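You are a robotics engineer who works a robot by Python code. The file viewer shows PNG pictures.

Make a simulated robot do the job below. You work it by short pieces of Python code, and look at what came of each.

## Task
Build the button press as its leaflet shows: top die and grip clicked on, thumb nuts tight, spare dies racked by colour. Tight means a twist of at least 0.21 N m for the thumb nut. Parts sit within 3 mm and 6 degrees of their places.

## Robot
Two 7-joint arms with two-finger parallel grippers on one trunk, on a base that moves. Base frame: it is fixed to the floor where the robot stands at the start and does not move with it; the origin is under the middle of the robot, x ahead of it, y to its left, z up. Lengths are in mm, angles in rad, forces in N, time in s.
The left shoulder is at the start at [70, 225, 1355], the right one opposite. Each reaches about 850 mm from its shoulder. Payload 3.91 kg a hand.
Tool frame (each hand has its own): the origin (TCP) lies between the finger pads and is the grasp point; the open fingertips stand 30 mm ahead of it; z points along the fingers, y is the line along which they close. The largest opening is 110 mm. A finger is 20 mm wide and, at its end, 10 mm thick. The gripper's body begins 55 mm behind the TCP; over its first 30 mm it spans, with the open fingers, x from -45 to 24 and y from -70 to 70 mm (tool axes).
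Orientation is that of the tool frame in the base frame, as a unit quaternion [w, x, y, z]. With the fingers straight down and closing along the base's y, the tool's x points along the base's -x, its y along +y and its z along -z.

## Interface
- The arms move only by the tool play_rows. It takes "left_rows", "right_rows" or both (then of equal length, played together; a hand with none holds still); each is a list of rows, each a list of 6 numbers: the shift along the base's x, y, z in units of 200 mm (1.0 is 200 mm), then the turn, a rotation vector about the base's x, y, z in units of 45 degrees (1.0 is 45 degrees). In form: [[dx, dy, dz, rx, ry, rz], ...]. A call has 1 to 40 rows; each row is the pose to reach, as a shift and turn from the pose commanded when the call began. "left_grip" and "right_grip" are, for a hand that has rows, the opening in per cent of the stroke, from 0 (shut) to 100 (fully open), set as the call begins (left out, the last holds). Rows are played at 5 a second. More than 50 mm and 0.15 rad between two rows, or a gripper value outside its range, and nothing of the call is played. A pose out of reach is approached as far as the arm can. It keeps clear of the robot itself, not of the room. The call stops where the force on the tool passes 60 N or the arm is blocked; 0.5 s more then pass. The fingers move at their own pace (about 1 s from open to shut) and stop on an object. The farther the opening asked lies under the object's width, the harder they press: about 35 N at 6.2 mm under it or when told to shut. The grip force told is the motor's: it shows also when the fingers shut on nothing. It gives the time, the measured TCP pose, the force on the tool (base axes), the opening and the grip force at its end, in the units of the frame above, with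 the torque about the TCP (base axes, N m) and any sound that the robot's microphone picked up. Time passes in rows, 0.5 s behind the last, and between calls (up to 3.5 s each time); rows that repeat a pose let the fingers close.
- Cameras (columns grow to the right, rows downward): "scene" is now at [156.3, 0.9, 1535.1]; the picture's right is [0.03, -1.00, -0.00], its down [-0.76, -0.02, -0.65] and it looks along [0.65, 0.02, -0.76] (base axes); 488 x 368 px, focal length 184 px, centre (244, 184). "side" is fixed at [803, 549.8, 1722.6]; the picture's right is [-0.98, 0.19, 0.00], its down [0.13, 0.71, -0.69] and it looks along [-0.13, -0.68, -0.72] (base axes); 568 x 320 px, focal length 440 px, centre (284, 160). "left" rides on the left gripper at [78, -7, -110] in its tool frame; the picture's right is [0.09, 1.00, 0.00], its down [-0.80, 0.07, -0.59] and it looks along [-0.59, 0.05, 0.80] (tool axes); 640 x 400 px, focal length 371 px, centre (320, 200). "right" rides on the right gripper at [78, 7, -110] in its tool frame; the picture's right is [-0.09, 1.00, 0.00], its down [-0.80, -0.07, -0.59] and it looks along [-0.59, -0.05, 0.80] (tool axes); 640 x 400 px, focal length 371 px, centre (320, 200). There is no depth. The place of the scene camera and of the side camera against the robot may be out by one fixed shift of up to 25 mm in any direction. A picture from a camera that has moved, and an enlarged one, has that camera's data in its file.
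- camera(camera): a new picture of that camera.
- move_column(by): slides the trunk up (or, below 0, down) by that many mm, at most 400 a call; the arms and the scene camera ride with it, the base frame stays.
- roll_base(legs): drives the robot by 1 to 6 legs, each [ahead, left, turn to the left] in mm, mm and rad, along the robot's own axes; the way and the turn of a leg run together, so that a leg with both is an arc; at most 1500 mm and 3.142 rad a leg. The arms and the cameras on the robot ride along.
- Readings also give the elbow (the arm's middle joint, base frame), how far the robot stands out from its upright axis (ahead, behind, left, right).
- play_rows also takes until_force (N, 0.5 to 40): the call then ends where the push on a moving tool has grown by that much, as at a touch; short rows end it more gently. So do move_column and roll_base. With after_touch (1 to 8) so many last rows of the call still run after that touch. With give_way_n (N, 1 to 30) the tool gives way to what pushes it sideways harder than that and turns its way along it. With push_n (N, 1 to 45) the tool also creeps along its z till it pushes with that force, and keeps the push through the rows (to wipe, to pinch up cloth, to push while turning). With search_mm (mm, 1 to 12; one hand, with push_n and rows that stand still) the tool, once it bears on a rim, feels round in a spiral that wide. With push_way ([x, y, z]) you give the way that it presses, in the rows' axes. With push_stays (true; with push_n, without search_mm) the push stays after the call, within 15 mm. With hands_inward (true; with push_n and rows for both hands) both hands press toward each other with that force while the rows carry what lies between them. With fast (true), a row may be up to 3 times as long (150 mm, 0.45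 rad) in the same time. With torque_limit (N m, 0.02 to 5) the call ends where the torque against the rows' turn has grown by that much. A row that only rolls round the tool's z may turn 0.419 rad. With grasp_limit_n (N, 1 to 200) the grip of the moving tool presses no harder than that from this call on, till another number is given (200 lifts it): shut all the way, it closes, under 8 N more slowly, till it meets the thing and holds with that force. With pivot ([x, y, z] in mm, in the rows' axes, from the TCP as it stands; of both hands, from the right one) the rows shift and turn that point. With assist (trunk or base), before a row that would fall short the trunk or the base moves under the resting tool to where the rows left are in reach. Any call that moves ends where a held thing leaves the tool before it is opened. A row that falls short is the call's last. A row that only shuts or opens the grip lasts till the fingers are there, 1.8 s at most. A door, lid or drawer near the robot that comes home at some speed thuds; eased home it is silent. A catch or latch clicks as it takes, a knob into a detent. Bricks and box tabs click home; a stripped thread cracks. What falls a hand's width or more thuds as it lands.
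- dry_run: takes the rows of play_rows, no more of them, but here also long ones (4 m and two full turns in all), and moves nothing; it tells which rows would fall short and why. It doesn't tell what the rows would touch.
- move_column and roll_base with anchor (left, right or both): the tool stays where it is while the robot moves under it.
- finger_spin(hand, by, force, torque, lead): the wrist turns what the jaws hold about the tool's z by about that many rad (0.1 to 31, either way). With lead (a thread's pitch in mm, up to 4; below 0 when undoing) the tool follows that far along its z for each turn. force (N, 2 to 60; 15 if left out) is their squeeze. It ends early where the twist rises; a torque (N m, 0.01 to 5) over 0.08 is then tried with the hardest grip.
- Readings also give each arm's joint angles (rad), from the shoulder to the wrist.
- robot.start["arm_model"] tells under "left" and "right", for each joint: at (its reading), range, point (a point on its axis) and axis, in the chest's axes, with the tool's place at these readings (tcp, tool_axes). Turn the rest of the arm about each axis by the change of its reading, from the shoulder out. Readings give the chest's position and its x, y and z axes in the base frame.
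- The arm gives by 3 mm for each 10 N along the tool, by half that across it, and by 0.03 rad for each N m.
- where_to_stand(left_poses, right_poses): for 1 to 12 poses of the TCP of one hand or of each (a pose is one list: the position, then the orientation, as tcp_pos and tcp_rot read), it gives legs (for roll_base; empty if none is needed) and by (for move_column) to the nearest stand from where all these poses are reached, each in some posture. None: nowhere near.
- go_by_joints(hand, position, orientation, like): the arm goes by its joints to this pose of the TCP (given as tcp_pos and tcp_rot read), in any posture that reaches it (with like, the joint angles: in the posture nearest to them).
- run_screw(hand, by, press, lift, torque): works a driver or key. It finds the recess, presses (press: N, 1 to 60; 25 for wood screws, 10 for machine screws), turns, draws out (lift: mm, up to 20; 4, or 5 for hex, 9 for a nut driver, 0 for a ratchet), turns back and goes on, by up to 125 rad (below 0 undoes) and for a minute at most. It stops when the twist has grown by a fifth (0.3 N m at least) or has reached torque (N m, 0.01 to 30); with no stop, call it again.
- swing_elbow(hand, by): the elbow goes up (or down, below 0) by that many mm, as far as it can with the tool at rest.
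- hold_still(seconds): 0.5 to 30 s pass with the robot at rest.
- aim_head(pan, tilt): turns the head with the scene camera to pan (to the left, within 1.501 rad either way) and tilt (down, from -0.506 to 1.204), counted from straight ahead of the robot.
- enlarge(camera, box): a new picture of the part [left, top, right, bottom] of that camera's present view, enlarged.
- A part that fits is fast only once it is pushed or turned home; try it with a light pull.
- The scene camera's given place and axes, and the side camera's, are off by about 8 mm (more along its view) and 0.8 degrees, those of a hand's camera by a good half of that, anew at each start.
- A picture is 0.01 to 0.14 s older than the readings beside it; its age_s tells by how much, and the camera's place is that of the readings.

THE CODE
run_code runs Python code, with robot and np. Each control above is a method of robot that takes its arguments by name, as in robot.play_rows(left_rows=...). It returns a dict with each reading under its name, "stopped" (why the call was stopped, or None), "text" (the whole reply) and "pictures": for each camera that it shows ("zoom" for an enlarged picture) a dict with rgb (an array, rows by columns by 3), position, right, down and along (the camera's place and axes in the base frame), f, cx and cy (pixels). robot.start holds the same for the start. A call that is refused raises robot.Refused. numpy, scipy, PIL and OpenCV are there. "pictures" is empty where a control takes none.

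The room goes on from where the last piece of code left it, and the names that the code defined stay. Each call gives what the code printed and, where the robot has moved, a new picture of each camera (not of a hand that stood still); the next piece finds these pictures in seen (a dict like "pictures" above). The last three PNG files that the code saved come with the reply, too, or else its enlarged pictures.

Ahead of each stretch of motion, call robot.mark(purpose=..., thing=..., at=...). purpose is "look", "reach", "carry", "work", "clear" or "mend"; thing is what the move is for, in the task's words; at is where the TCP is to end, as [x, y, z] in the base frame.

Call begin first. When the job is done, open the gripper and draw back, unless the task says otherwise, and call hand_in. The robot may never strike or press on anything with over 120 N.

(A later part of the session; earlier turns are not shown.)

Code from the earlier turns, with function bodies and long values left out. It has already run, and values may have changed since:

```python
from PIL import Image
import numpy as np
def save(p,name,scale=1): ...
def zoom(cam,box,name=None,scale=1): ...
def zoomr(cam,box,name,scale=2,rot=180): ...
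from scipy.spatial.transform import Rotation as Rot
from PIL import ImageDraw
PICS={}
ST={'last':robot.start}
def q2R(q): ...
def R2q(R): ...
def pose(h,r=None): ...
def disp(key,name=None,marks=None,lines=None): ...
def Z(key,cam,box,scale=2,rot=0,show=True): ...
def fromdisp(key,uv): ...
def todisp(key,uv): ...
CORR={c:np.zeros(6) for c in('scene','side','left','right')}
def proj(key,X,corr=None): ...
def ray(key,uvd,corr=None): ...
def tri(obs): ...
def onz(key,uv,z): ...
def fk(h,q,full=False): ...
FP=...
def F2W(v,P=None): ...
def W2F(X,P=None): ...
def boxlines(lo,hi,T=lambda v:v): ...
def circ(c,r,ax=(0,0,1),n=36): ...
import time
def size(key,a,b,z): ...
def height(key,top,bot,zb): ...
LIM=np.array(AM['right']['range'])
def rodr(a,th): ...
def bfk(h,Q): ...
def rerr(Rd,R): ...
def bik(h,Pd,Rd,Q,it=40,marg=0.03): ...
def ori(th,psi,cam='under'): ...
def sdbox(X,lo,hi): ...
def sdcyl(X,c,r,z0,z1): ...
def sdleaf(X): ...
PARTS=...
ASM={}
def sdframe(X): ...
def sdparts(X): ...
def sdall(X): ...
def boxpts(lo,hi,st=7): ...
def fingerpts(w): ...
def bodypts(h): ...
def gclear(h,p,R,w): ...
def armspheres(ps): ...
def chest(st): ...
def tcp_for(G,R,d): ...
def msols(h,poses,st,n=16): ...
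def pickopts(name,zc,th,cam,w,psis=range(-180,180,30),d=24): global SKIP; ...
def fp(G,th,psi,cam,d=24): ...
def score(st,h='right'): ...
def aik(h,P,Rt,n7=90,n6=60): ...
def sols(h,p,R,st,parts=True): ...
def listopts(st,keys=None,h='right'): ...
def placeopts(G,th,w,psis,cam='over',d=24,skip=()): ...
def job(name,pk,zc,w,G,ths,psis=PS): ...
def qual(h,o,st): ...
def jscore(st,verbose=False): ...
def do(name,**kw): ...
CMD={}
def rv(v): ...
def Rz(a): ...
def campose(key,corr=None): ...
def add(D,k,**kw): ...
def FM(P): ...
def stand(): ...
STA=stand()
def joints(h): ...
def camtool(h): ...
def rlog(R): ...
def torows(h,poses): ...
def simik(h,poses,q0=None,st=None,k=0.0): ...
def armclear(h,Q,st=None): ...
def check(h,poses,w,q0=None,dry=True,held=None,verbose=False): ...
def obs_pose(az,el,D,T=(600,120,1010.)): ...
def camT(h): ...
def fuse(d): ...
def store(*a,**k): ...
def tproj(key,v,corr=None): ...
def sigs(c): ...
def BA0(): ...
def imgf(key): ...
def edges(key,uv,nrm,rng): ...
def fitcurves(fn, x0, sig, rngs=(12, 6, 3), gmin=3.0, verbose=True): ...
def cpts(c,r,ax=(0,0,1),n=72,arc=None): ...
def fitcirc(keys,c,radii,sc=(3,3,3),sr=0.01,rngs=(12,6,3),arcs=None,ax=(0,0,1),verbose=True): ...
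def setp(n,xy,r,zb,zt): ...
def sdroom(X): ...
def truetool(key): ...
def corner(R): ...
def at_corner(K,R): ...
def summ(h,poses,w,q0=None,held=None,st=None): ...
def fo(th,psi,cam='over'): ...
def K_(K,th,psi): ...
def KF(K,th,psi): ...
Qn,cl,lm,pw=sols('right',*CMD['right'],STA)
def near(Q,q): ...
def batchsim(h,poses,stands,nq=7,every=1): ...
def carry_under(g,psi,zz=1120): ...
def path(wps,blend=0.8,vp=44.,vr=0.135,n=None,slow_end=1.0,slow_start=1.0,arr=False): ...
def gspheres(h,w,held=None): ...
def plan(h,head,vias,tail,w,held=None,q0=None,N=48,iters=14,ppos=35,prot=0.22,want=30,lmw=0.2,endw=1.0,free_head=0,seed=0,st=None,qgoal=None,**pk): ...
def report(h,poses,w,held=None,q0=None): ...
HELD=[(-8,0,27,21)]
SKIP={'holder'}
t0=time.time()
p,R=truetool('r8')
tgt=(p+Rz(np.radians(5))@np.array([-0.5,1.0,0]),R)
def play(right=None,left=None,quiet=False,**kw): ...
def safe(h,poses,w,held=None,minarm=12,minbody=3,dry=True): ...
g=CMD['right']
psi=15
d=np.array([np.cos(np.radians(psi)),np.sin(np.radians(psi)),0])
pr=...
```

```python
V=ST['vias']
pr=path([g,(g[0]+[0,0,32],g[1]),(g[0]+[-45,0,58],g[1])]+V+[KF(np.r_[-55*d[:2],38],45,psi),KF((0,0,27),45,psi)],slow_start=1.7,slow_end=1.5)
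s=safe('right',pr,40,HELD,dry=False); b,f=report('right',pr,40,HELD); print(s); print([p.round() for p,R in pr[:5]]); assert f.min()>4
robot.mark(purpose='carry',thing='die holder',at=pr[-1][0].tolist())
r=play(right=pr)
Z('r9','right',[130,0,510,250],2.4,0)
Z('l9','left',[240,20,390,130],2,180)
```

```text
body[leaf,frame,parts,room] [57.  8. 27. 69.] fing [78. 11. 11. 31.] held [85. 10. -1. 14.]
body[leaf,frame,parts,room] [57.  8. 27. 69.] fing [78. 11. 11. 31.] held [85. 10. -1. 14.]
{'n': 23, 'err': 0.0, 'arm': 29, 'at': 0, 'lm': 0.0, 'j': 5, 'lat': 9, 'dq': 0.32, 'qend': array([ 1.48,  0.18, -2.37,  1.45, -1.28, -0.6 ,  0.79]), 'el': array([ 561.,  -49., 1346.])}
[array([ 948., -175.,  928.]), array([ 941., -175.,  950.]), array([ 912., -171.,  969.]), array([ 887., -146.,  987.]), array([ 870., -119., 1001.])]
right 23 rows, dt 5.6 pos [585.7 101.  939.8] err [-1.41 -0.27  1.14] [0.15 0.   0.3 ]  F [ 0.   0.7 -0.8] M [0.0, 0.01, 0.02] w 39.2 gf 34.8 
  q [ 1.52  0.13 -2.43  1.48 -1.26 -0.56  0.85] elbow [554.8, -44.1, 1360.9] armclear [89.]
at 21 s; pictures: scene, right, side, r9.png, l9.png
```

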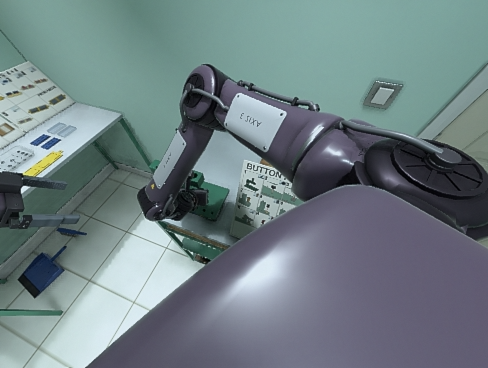

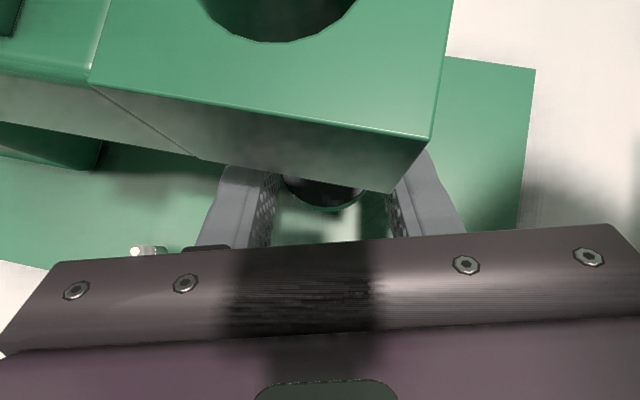

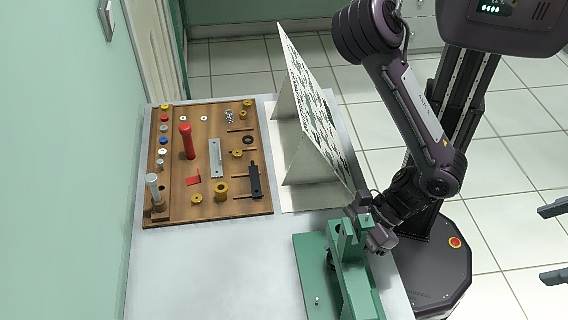

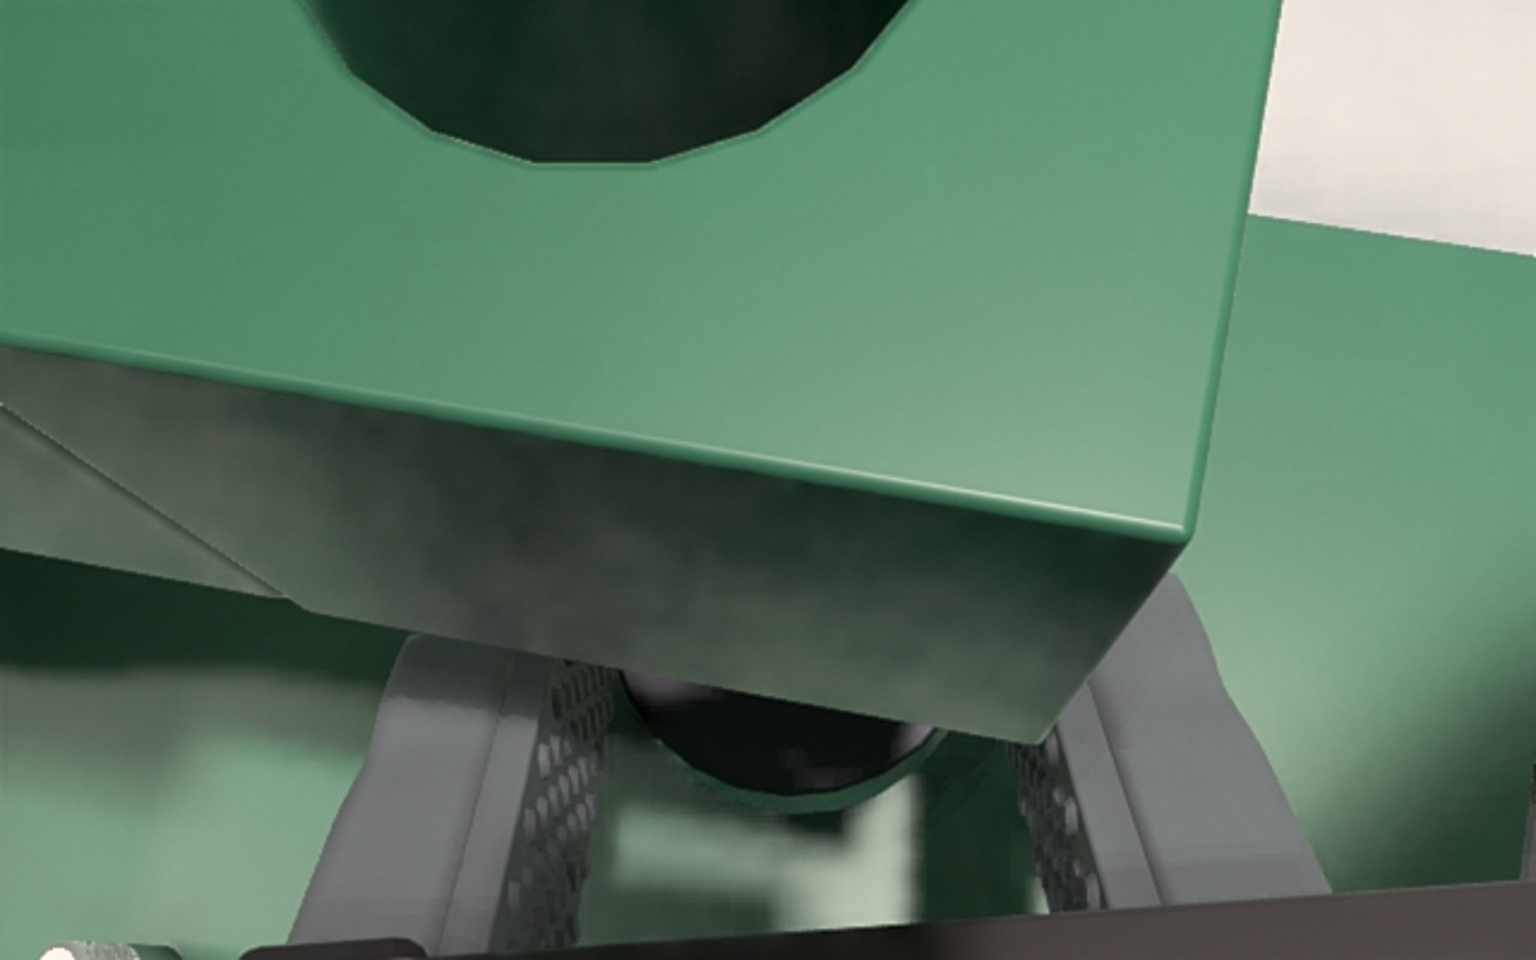

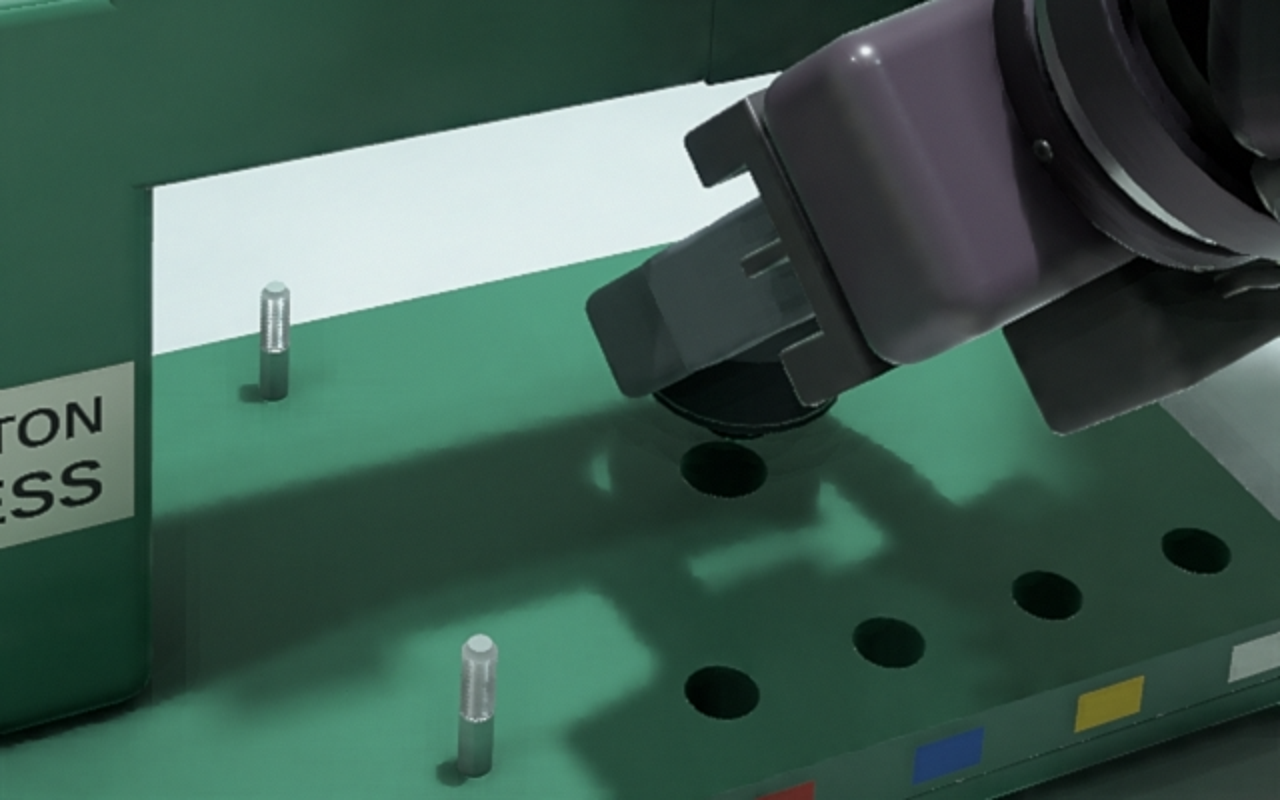

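```python
FP.update(r0=8.3,rr=6.5,rh=12.6,ca0=-29.7,ca1=-6.6,cb0=39.3,cb1=66.4,ch=237.3,pb=52.8,pc=210,pr=4.4,sr=2.9,nb0=22.3,nb1=22.3,slot=6.4)
def seg(a,b,n):
    t=np.linspace(0.08,0.92,n)[:,None]; a=np.array(a,float); b=np.array(b,float); X=a+(b-a)*t; return X,X+(b-a)/np.linalg.norm(b-a)*0.1
def sil(c,r,z0,z1,cam,n=8):
    v=np.array([c[0]-cam[0],c[1]-cam[1]]); D=np.linalg.norm(v); v/=D; k=r/D; t=np.array([-v[1],v[0]])*np.sqrt(1-k*k); out=[]
    for s in(1,-1):
        p=np.array(c[:2])+r*(s*t-k*v); out.append(seg((*p,z0),(*p,z1),n))
    return out
def fedges(P,cam):
    hw,bR,bL,aw,ht,hb,fw,b0,b1,fh=[P[k] for k in('hw','bR','bL','aw','ht','hb','fw','fb0','fb1','fh')]; n0,n1=P['nb0'],P['nb1']
    E=[seg((-hw,bR,0),(-hw,bL,0),30),seg((hw,bR,0),(hw,bL,0),30),seg((-hw,bR,0),(hw,bR,0),20),seg((-hw,bL,0),(hw,bL,0),16)]
    for c in(ht,hb): E+=[seg((-aw,-n0,c),(aw,-n0,c),12),seg((-aw,-n0,c),(-aw,n1,c),12),seg((aw,-n0,c),(aw,n1,c),12)]
    for s in(1,-1):
        E+=[seg((s*aw,-n0,hb),(s*aw,-n0,ht),10),seg((s*fw,b0,ht),(s*fw,b0,fh),14),seg((s*fw,b1,ht),(s*fw,b1,fh),14)]
    E+=[seg((fw,b0,fh),(fw,b1,fh),10),seg((fw,b0,fh),(P['slot'],b0,fh),4),seg((fw,b1,fh),(P['slot'],b1,fh),4),seg((P['slot'],b0,fh),(P['slot'],b1,fh),8)]
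    a0,a1,c0,c1,ch=[P[k] for k in('ca0','ca1','cb0','cb1','ch')]
    E+=[seg((a0,c0,ch),(a0,c1,ch),7),seg((a1,c0,ch),(a1,c1,ch),7),seg((a0,c0,ch),(a1,c0,ch),7),seg((a0,c1,ch),(a1,c1,ch),7)]
    E+=[cpts((0,0,0),P['r0'],n=24),cpts((0,0,ht),P['rh'],n=30),cpts((-fw,P['pb'],P['pc']),P['pr'],(1,0,0),n=16)]+[cpts((P['ra'],P['rb0']-i*P['rdb'],0),P['rr'],n=20) for i in range(4)]
    E+=sil((-P['sa'],P['sb']),P['sr'],12,22,cam,5)+sil((P['sa'],P['sb']),P['sr'],12,22,cam,5)+sil((P['ta'],P['tb']),P['sr'],ch+1,P['th']-3,cam,5)
    return np.concatenate([e[0] for e in E]),np.concatenate([e[1] for e in E])
def sdframe(X,studs=True):
    F=W2F(X); P=FP
    d=[sdbox(F,(-P['hw'],P['bR'],-20),(P['hw'],P['bL'],0)),sdbox(F,(-P['aw'],-P['nb0'],P['hb']),(P['aw'],179,P['ht'])),sdbox(F,(-23,122,0),(23,179,P['ht']+1)),
       sdbox(F,(-P['fw'],P['fb0'],P['ht']),(P['fw'],P['fb1'],P['fh'])),sdbox(F,(P['ca0'],P['cb0'],P['fh']),(P['ca1'],P['cb1'],P['ch']))]
    if studs: d+=[sdcyl(F,(P['ta'],P['tb']),2.8,230,P['th']),sdcyl(F,(-P['sa'],P['sb']),2.8,0,25),sdcyl(F,(P['sa'],P['sb']),2.8,0,25)]
    for k,v in ASM.items():
        if k in SKIP: continue
        d.append(sdbox(F,*v) if len(v)==2 else sdcyl(F,v[:2],*v[2:]))
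    return np.min(d,0)
def sdgrip(X,p,R,w,h,cam=True):
    T=(X-p)@R; A=T*[1,0,1]+abs(T)*[0,1,0]
    d=[sdbox(A,(-11,w/2,-68),(11,w/2+15,12)),sdbox(A,(-10,w/2,0),(10,w/2+10.5,30)),sdbox(T,(-24,-56,-103),(24,56,-54)),sdbox(T,(-45,-20,-103),(-24,20,-58)),sdcyl(T,(0,0),44,-230,-103)]
    if cam: d.append(sdbox(T,(35,-22,-142),(103,22,-100)))
    return np.min(d,0)
def robotstate(): return {h:(CMD[h][0].copy(),CMD[h][1].copy(),ST['last'][h+'_gripper_width'],joints(h)) for h in('left','right')},STA,dict(ASM),list(ST.get('held',[]))
def visible(key,W,extra=None):
    d=PICS[key]; C=campose(key)[0]; v=C-W; L=np.linalg.norm(v,axis=1,keepdims=True); t=np.r_[np.arange(1.5,12,1.5),np.arange(12,420,4.)]
    X=W[:,None]+(v/L)[:,None]*t[None,:,None]; on=t[None]<L-6; rs=d.get('robot'); keep=dict(ASM); ASM.clear(); ASM.update(rs[2] if rs else {})
    occ=(sdframe(X)<-0.35)|(sdleaf(X)<2); ASM.clear(); ASM.update(keep)
    if rs:
        for h,(p,R,w,q) in rs[0].items():
            occ|=sdgrip(X,p,R,w,h,cam=h!=d['cam'])<1.5
            if h!=d['cam']:
                c,Rc=chest(rs[1]); S,r=armspheres(bfk(h,q[None])[2]@Rc.T+c)
                for s,rr in zip(S[0,5:],r[5:]): occ|=np.linalg.norm(X-s,axis=-1)<rr+3
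        p,R=rs[0]['right'][:2]
        for s in rs[3]: occ|=np.linalg.norm(X-(p+R@np.array(s[:3])),axis=-1)<s[3]
    elif 'tool' in d: occ|=sdgrip(X,*d['tool'],d['width'],d['cam'],cam=False)<2
    u=proj(key,W); H,Wd=d['rgb'].shape[:2]; z=(W-C)@campose(key)[1][:,2]
    return ~(occ&on).any(1)&(u[:,0]>4)&(u[:,0]<Wd-4)&(u[:,1]>4)&(u[:,1]<H-4)&(z>10)
_store2=store
def store(*a,**k):
    d=_store2(*a,**k); d['robot']=robotstate(); return d
ST['held']=HELD
for k in('r9','l9'): PICS[k]['robot']=robotstate()
def fitframe(keys,free=(),rngs=(10,5,2.5),verbose=True,mount=False):
    stops=sorted({PICS[k]['stop'] for k in keys},key=str); cams=sorted({s[0] for s in stops}) if mount else []
    stops=[s for s in stops if not(mount and s[0]=='side')]; VIS={}; CF={}
    for k in keys: CF[k]=W2F(campose(k)[0]); VIS[k]=visible(k,F2W(fedges(FP,CF[k])[0]))
    def unp(x):
        P=dict(FP); P.update(zip(free,x)); C=dict(CORR); n=len(free)
        for i,s in enumerate(cams+stops): C[s]=x[n+6*i:n+6*i+6]
        return P,C
    def fn(x):
        P,C=unp(x); out=[]
        for k in keys:
            if VIS[k].sum()<2: continue
            a,b=fedges(P,CF[k]); out.append((k,proj(k,F2W(a[VIS[k]],P),C),proj(k,F2W(b[VIS[k]],P),C)))
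        return out
    x0=np.concatenate([[FP[f] for f in free]]+[CORR[c] for c in cams]+[CORR.get(s,np.zeros(6)) for s in stops]); pri=x0.copy(); pri[len(free)+6*len(cams):]=0
    sig=np.concatenate([[0.003 if f=='yaw' else 1. for f in free]]+[np.r_[[.5]*3,[.001]*3] for c in cams]+[np.r_[[1.]*3,[.002]*3]*(2.5 if s[0]=='scene' else 1) for s in stops])
    x=fitcurves(fn,x0,sig,rngs,verbose=verbose,prior=pri); P,C=unp(x); FP.update(P); CORR.update(C)
    for k in keys: PICS[k]['vis']=F2W(fedges(FP,CF[k])[0])[VIS[k]]
    if verbose:
        for s in cams+stops: print('  ',s,C[s][:3],np.degrees(C[s][3:]))
def fitcurves(fn,x0,sig,rngs=(12,6,3),gmin=3.0,verbose=True,prior=None):
    x=np.array(x0,float); sig=np.array(sig,float); x0=x.copy() if prior is None else prior; nx=len(x)
    for rng in rngs:
        data=[]
        for key,u,u2 in fn(x):
            t=u2-u; t/=np.linalg.norm(t,axis=1,keepdims=True)+1e-12; nrm=np.c_[t[:,1],-t[:,0]]; off,g=edges(key,u,nrm,rng)
            data.append((u+off[:,None]*nrm,nrm,np.clip((g-gmin)/gmin,0,1)))
        w=np.concatenate([d[2] for d in data])
        def raw(x): return np.concatenate([((u-e)*n).sum(1) for (key,u,_),(e,n,_w) in zip(fn(x),data)])
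        r=raw(x); Jm=np.stack([(raw(x+np.eye(nx)[i]*min(sig[i],1)*0.05)-r)/(min(sig[i],1)*0.05) for i in range(nx)],1); dx=np.zeros(nx); sc=max(0.6,rng/4)
        for it in range(15):
            e=r+Jm@dx; ww=w/(1+(e/(sc*(2 if it<3 else 1)))**2)/1.5**2
            dx=np.linalg.solve(Jm.T@(Jm*ww[:,None])+np.diag(1/sig**2),-Jm.T@(ww*r)-(x-x0)/sig**2)
        x=x+dx
    r=raw(x); good=(w>0.5)&(abs(r)<1.2)
    if verbose: print('  fit: pts',len(r),'strong',int((w>0.5).sum()),'inl',int(good.sum()),'rms px',round(float(np.sqrt((r[good]**2).mean())),2) if good.any() else None)
    return x
_disp=disp
def disp(key,name=None,marks=None,lines=None,dots=False,crop=None):
    _disp(key,name,marks,lines); fn=name or key+'.png'
    if (dots and 'vis' in PICS[key]) or crop:
        im=Image.open(fn); dr=ImageDraw.Draw(im)
        if dots and len(PICS[key]['vis']):
            for u,v in todisp(key,proj(key,PICS[key]['vis'])): dr.ellipse([u-1.5,v-1.5,u+1.5,v+1.5],fill=(255,255,0))
        if crop: im=im.crop(crop)
        im.save(fn)
Z('d9','side',[285,212,385,312],2.2,show=False); Z('l9b','left',[265,110,365,240],2,180,show=False)
t0=time.time()
free=[k for k in FP if k not in('x0','y0','z0','yaw','bt','sh','th')]
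fitframe(['l0','l3','l5','l6','l7','r3','s0','d0','r9','l9','l9b','d9'],free=free,rngs=(8,5,3,2.5)); print(time.time()-t0)
print({k:round(float(v),2) for k,v in FP.items()})
disp('r9',dots=True); disp('l9',dots=True); disp('d9',dots=True)
```

```text
fit: pts 2572 strong 2537 inl 2411 rms px 0.34
   ('left', 0) [-0.97  0.05 -0.25] [0.06 0.01 0.03]
   ('left', 3) [-0.63 -0.52 -0.33] [0.03 0.   0.05]
   ('left', 4) [-0.18  0.2   0.29] [-0.03 -0.02 -0.07]
   ('left', 7) [-0.29  0.24  0.37] [-0.07  0.02  0.  ]
   ('right', 3) [-0.24  0.25  0.19] [-0.01 -0.    0.03]
   ('right', 7) [ 0.78 -0.91  0.33] [-0.03  0.01  0.01]
   ('scene', 0) [ 0.67 -0.01  0.13] [ 0.    0.02 -0.02]
   ('side', 0) [-0.05  0.09 -0.18] [ 0.05 -0.01 -0.03]
13.751920461654663
{'x0': 600.87, 'y0': 104.56, 'z0': 883.38, 'yaw': -0.03, 'hw': 74.79, 'bR': -94.96, 'bL': 189.82, 'ht': 140.95, 'hb': 101.58, 'aw': 21.86, 'ra': -54.03, 'rb0': 28.04, 'rdb': 34.04, 'sa': 54.06, 'sb': 74.91, 'sh': 25.1, 'fw': 17.29, 'fb0': 34.37, 'fb1': 70.1, 'fh': 228.04, 'ta': -18.36, 'tb': 52.39, 'th': 254.77, 'bt': 20.01, 'r0': 8.39, 'rr': 6.48, 'rh': 12.24, 'ca0': -29.93, 'ca1': -6.8, 'cb0': 38.6, 'cb1': 65.93, 'ch': 237.8, 'pb': 52.14, 'pc': 210.28, 'pr': 4.56, 'sr': 2.72, 'nb0': 23.76, 'nb1': 22.3, 'slot': 4.56}
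at 21 s; pictures: r9.png, l9.png, d9.png
```

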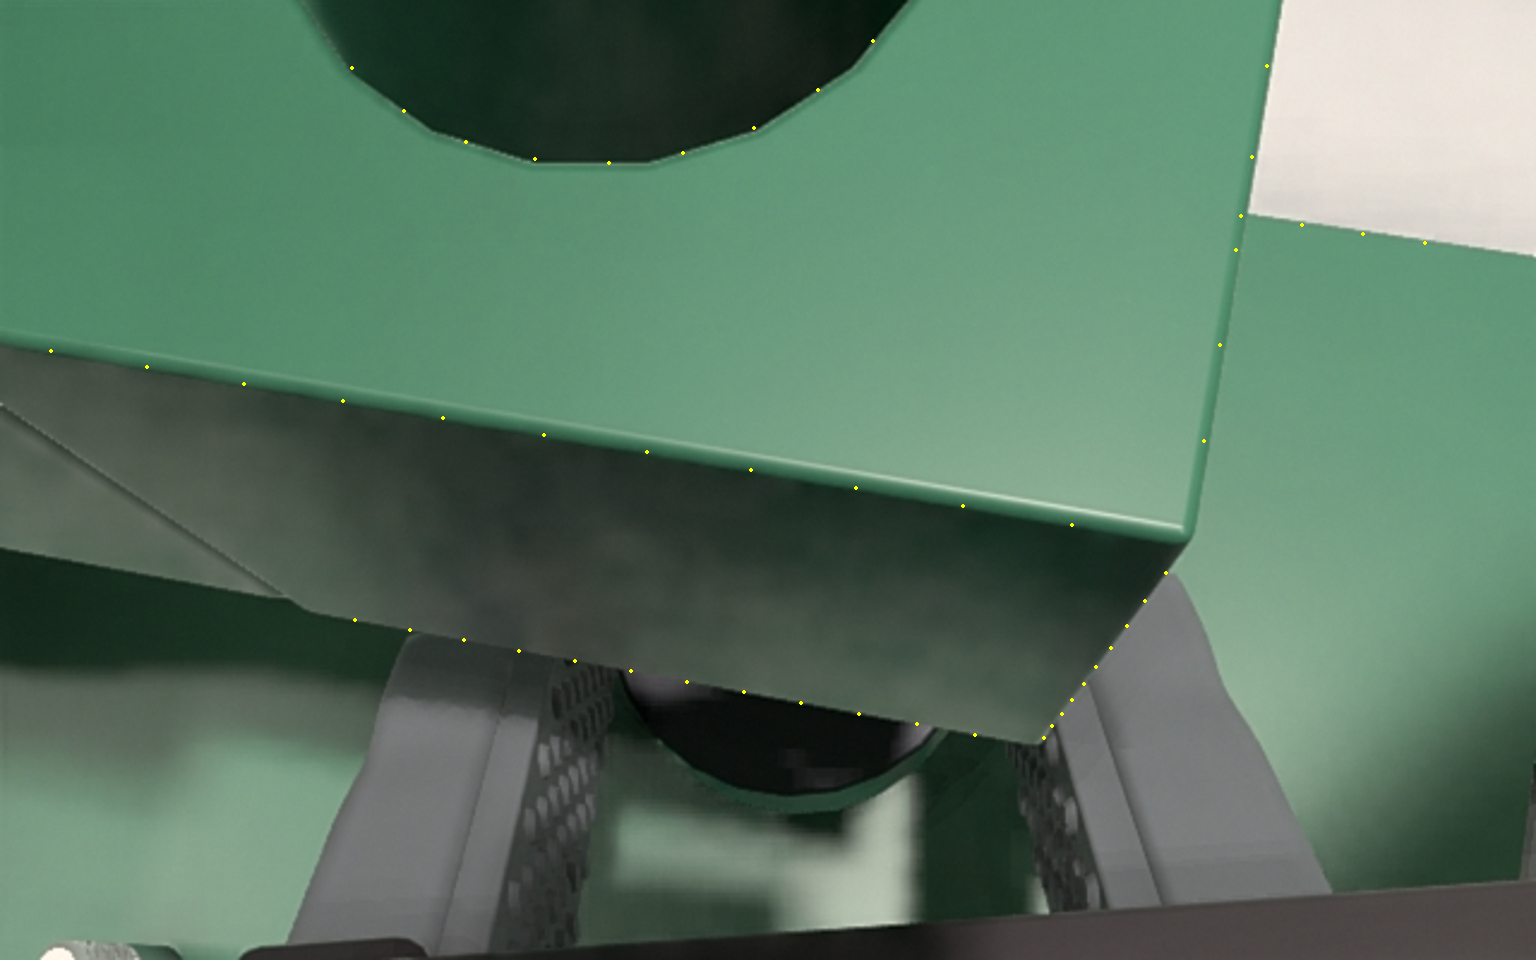

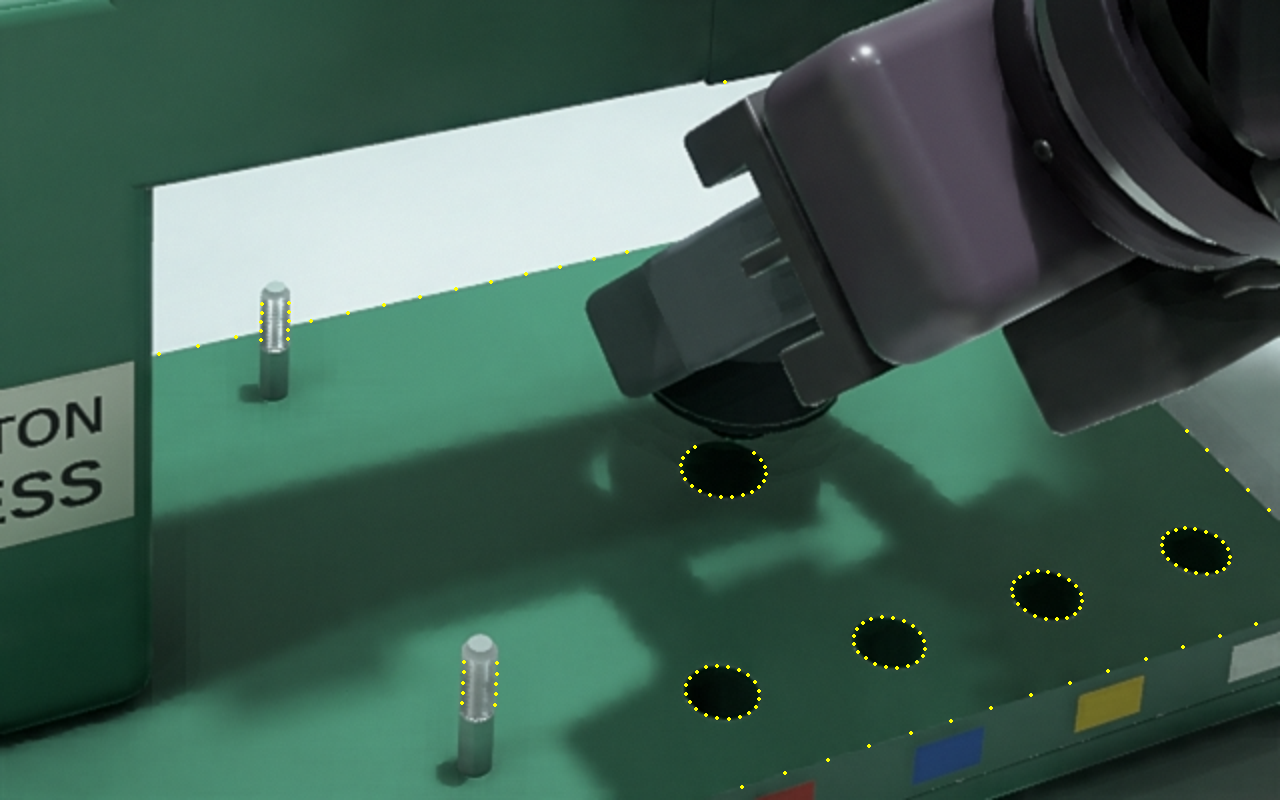

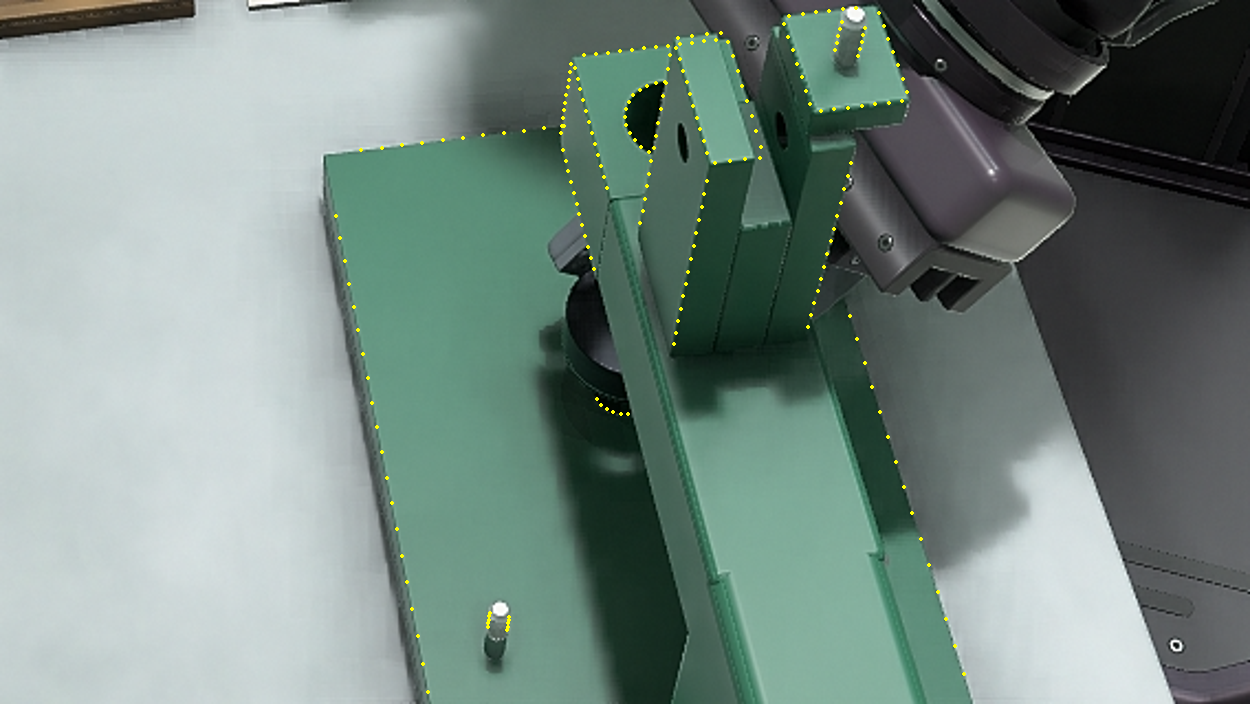

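```python
FP['slot']=6.6
def fitpart(keys,c,circles,sils=(),selfocc=(),sc=(2,2,2),rngs=(10,5,2.5),ax=(0,0,1),tilt=0,verbose=True,free=()):
    # circles: (dz,r); sils/selfocc: (r,dz0,dz1) along ax from c
    c=np.array(c,float); ax=np.array(ax,float); e1=np.array([1,0,0.]) if abs(ax[0])<.9 else np.array([0,1,0.]); e1-=ax*(e1@ax); e1/=np.linalg.norm(e1); B=np.array([e1,np.cross(ax,e1),ax]).T
    VIS={};LOC={}
    for k in keys:
        C=(campose(k)[0]-c)@B; E=[cpts((0,0,dz),r,n=60) for dz,r in circles]
        for r,z0,z1 in sils:
            if np.hypot(C[0],C[1])>r*1.3: E+=sil((0,0),r,z0,z1,C,10)
        a=np.concatenate([e[0] for e in E]); b=np.concatenate([e[1] for e in E]); v=C-a; v/=np.linalg.norm(v,axis=1,keepdims=True); X=a[:,None]+v[:,None]*np.arange(0.5,60,0.5)[None,:,None]
        ok=np.ones(len(a),bool)
        for r,z0,z1 in selfocc: ok&=~(sdcyl(X,(0,0),r,z0,z1)<-0.2).any(1)
        rs=PICS[k].get('robot'); 
        if rs: PICS[k]['robot']=(rs[0],rs[1],{n:v_ for n,v_ in rs[2].items() if n not in SKIP},[])
        ok&=visible(k,c+a@B.T)
        if rs: PICS[k]['robot']=rs
        LOC[k]=(a[ok],b[ok])
    def W(x,a): return x[:3]+a@(B@rv(np.r_[x[3:5],0])).T
    fn=lambda x:[(k,proj(k,W(x,LOC[k][0])),proj(k,W(x,LOC[k][1]))) for k in keys if len(LOC[k][0])>1]
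    x=fitcurves(fn,np.r_[c,0,0],np.r_[sc,[max(tilt,1e-5)]*2],rngs,verbose=verbose)
    for k in keys: PICS[k]['vis']=W(x,LOC[k][0])
    ST['axis']=(B@rv(np.r_[x[3:5],0]))[:,2]
    return x[:3]
def sync(key):
    d=PICS[key]; h=d['cam']; t=truetool(key); print('sync',h,t[0]-CMD[h][0],np.degrees(rlog(t[1]@CMD[h][1].T))); CMD[h]=t
    for k,e in PICS.items():
        if e['stop'][1]==d['stop'][1] and 'robot' in e: e['robot'][0][h]=(t[0],t[1])+e['robot'][0][h][2:]
sync('r9'); sync('l9')
p,R=CMD['right']; c0=p+R@np.array([-2.4,0,21.6]); print('from grasp',W2F(c0))
Z('l10','left',[255,30,355,92],2,180,show=False); Z('d10','side',[312,245,352,285],1.6,show=False); CORR[PICS['l10']['stop']]
c=fitpart(['l10','r9','d10'],c0,[(0,19.7),(-16,19.7)],sils=[(19.9,-15,-1)],selfocc=[(19.7,-16,0)],rngs=(14,8,4,2.5)); print(W2F(c),'in tool',(c-p)@R)
disp('l10',dots=True,crop=(300,250,1000,750)); disp('d10',dots=True); disp('r9',dots=True,crop=(500,600,1100,900))
```

```text
sync right [ 0.44 -1.69  0.87] [0.07 0.02 0.18]
sync left [-1.57  0.48 -0.41] [-0.1  -0.09 -0.12]
from grasp [-0.22 -1.77 39.29]
  fit: pts 116 strong 113 inl 85 rms px 0.55
[-0.5  -2.06 38.58] in tool [-3.15  0.2  21.85]
at 21 s; pictures: l10.png, d10.png, r9.png
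```

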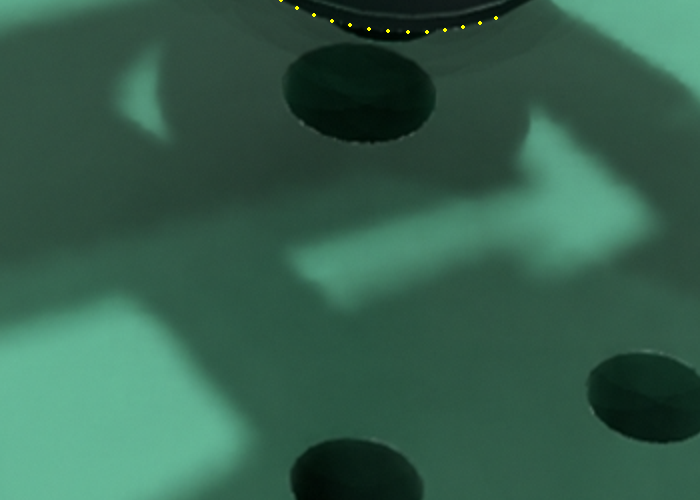

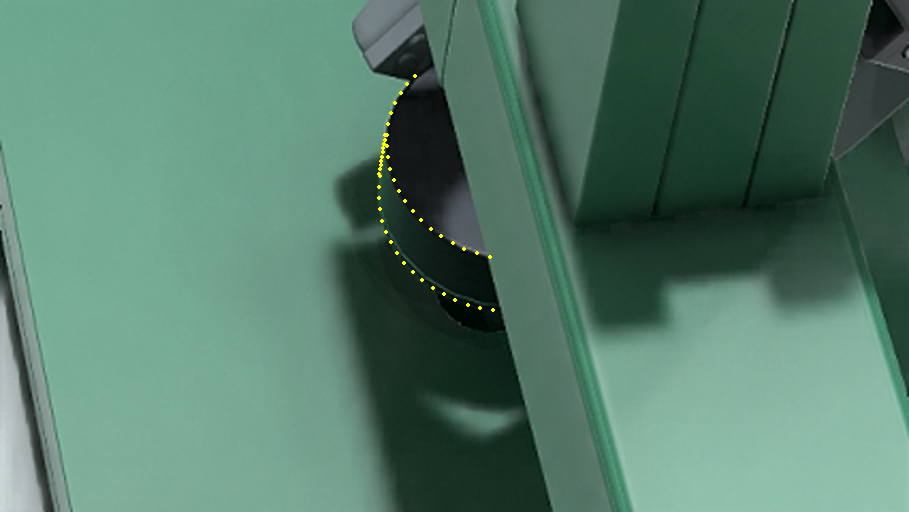

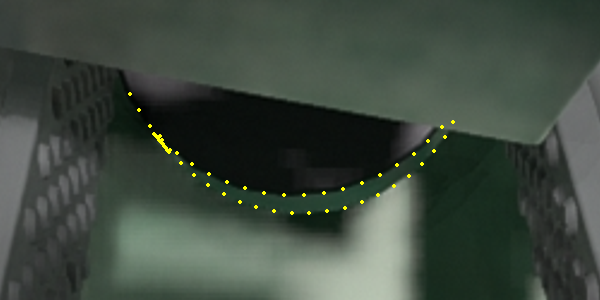

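```python
def sh(h,v,frame=True):
    p,R=CMD[h]; v=np.array(v,float); return (p+(Rz(FP['yaw'])@v if frame else v),R)
def lower(h,dxy,dz,force=5,first=3.,step=4.,**kw):
    zs=[-first]+list(np.linspace(-first,-dz,int(np.ceil((dz-first)/step))+1)[1:])
    poses=[sh(h,(dxy[0],dxy[1],z)) for z in zs]; z0=CMD[h][0].copy()
    r=play(**{h:poses},until_force=force,**kw); print('  went',(pose(h)[0]-z0)@Rz(FP['yaw'])); return r
robot.mark(purpose='carry',thing='die holder',at=sh('right',(0.4,1.95,-22.5))[0].tolist())
r=lower('right',(0.4,1.95),24)
Z('l11','left',[255,30,355,92],1.5,180)
```

```text
right 7 rows, dt 2.2 pos [588.4 103.  916.6] err [0.53 1.5  0.96] [-0.05 -0.14 -0.23] reset F [ 0.2 -0.1 -0.2] M [-0.01, -0.03, -0.01] w 39.2 gf 35.1 
  q [ 1.41  0.18 -2.33  1.39 -1.27 -0.67  0.76] elbow [567.2, -55.1, 1324.4] armclear [82.]
  >> stopped in row 7 (right hand): the force on the tool changed by as much as was asked; the commanded pose now lies on the row's line, as far along as the tool got ["stopped in row 7 (right hand): the force on the tool changed by as much as was asked; the commanded pose now lies on the row's line, as far along as the tool got"]
  went [  0.89   3.47 -23.04]
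at 23 s; pictures: scene, right, side, l11.png
```

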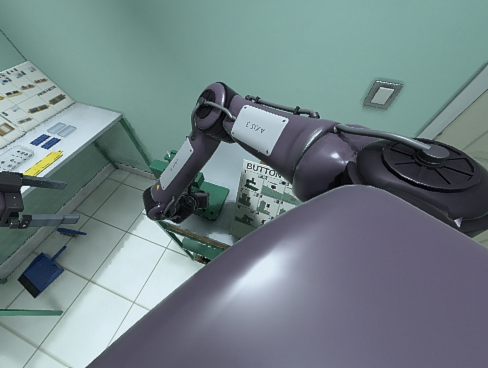

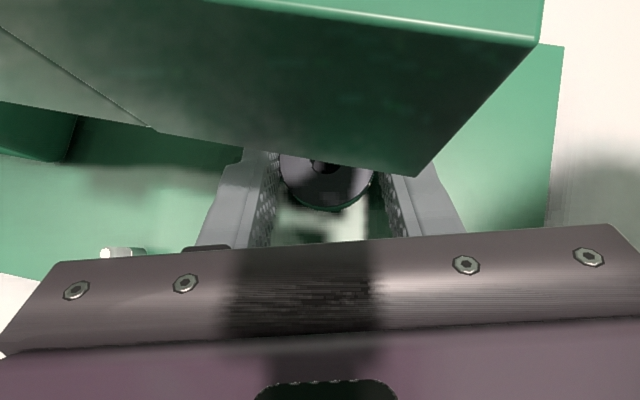

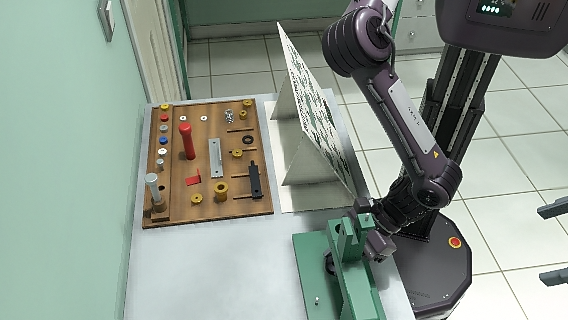

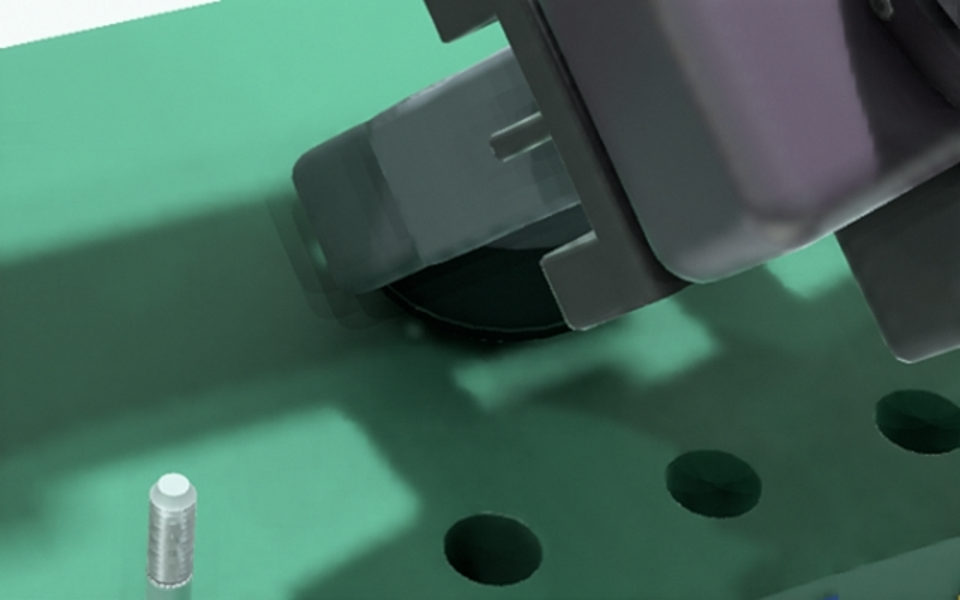

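```python
CNT=[100]
def look(h='right',box=None,show=False,rngs=(12,6,3,2.5),scale=1.5):
    CNT[0]+=1; k='%s%d'%(h[0],CNT[0]); Z(k,h,box or([100,0,540,260] if h=='right' else [200,0,470,250]),scale,0 if h=='right' else 180,show=False)
    fitframe([k],rngs=rngs); sync(k)
    if show: disp(k,dots=True)
    return k
def ZZ(cam,X,half=30,scale=1.5,show=False,rot=None):
    # 6x view round a point
    CNT[0]+=1; k='%s%d'%({'side':'d','scene':'s'}.get(cam,cam[0]),CNT[0]); store('_tmp',robot.camera(camera=cam)['pictures'][cam],cam); u=proj('_tmp',X); d=PICS['_tmp']; H,W=d['rgb'].shape[:2]
    hv=d['f']*half/np.linalg.norm(np.array(X)-d['position']); hv=min(max(hv,H/12),H/2); hu=hv*W/H; u=np.clip(u,[hu,hv],[W-hu,H-hv])
    Z(k,cam,[u[0]-hu,u[1]-hv,u[0]+hu,u[1]+hv],scale,(180 if cam=='left' else 0) if rot is None else rot,show=show); return k
k=look(); p,R=CMD['right']; print('holder top',W2F(p+R@np.array([-3.15,0.2,21.85])))
ASM['holder']=(0,0,20,0,16.4); PARTS.pop('holder'); ST['held']=[]; SKIP={'holder','grey'}
g=CMD['right']; back=lambda g,dist,up:(g[0]-dist*np.r_[g[1][:2,2]/np.linalg.norm(g[1][:2,2]),0]+[0,0,up],g[1])
gr=K_((*PARTS['grey'][:2],887.3),45,20)
pr=plan('right',[g,back(g,8,18),back(g,60,40)],[KF((-90,-55,170),55,20),K_((720,20,1090),55,35),K_((860,-200,1060),45,25)],[(gr[0]+[-12,-4,70],gr[1]),(gr[0]+[0,0,28],gr[1]),gr],44,iters=20,prot=0.3,lmw=0.1,slow_end=1.6,slow_start=1.5)
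report('right',pr,46); report('right',pr[-6:],32)
```

```text
fit: pts 28 strong 27 inl 27 rms px 0.25
   ('right', 8) [ 1.05  0.51 -0.84] [-0.01  0.01  0.01]
sync right [-0.23 -1.89  0.93] [-0.01  0.07  0.07]
holder top [ 0.23 -0.54 16.49]
cost 25.7 {'n': 27, 'err': 0.0, 'arm': 50, 'at': 10, 'lm': 0.0, 'j': 5, 'lat': 13, 'dq': 0.39, 'qend': array([ 0.76,  1.6 , -2.24,  1.26,  0.47, -0.21, -0.81]), 'el': array([ 667., -430., 1371.])}
body[leaf,frame,parts,room] [48. 13. 42. 56.] fing [52. 18.  1. 19.]
body[leaf,frame,parts,room] [130. 403.  42.  56.] fing [227. 429.   3.  19.]
at 23 s; pictures: 070_zoom.png
```

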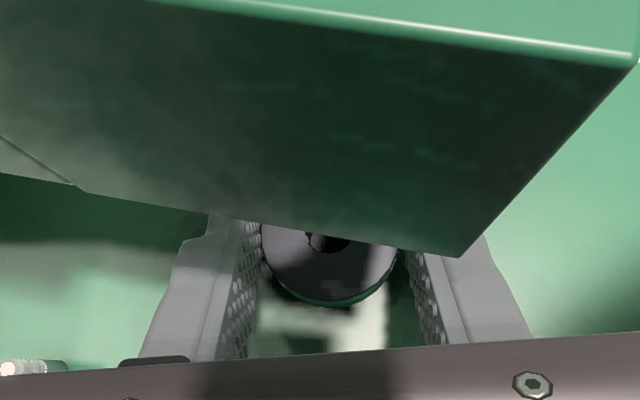

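```python
def mute(): Image.new('RGB',(8,8)).save('m.png')
V=ST['vias']; hov=(gr[0]+[0,0,30],gr[1])
pr=[g]+path([g,back(g,8,18),back(g,60,40)]+V+[(gr[0]+[-12,-4,75],gr[1]),hov],slow_start=1.5,slow_end=1.3)
print(safe('right',pr,46))
robot.mark(purpose='reach',thing='bottom die (grey)',at=hov[0].tolist())
r=play(right=pr,right_grip=42)
def inhand_circ(k,name,radii,z,rngs=(24,12,6,3),sr=0.01,sz=1.5,show=True,c=None):
    x=fitcirc(k,np.r_[PARTS[name][:2],z] if c is None else c,radii,sc=(3,3,sz),sr=sr,rngs=rngs); print(name,x,'moved by',x[:2]-PARTS[name][:2])
    if show: disp(k,lines=[circ(x[:3],r) for r in x[3:]])
    return x
k=ZZ('right',np.r_[PARTS['grey'][:2],897],half=25,scale=1); x=inhand_circ(k,'grey',[11,5.13],896.8); sync(k)
```

```text
body[leaf,frame,parts,room] [48. 13. 44. 63.] fing [52.  6. 22. 26.]
{'n': 27, 'err': 0.0, 'arm': 50, 'at': 11, 'lm': 0.0, 'j': 5, 'lat': 14, 'dq': 0.39, 'qend': array([ 0.8 ,  1.72, -2.17,  1.36,  0.4 , -0.18, -0.91]), 'el': array([ 656., -452., 1397.])}
right 27 rows, dt 6.8 pos [ 943.5 -384.5  945.4] err [ 0.42  1.86 -0.18] [-0.07 -0.02  0.04]  F [ 0.8  0.1 -0.4] M [0.02, -0.01, -0.01] w 46.1 gf 0.0 
  q [ 0.61  1.71 -2.    1.38  0.42 -0.21 -0.89] elbow [661.8, -448.9, 1401.7] armclear [69.]
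  fit: pts 144 strong 144 inl 140 rms px 0.43
grey [ 956.14 -382.45  896.18   11.      5.13] moved by [-0.23 -0.93]
sync right [-0.34  0.96  0.33] [ 0.   -0.05 -0.04]
at 30 s; pictures: scene, right, side, r102.png
```

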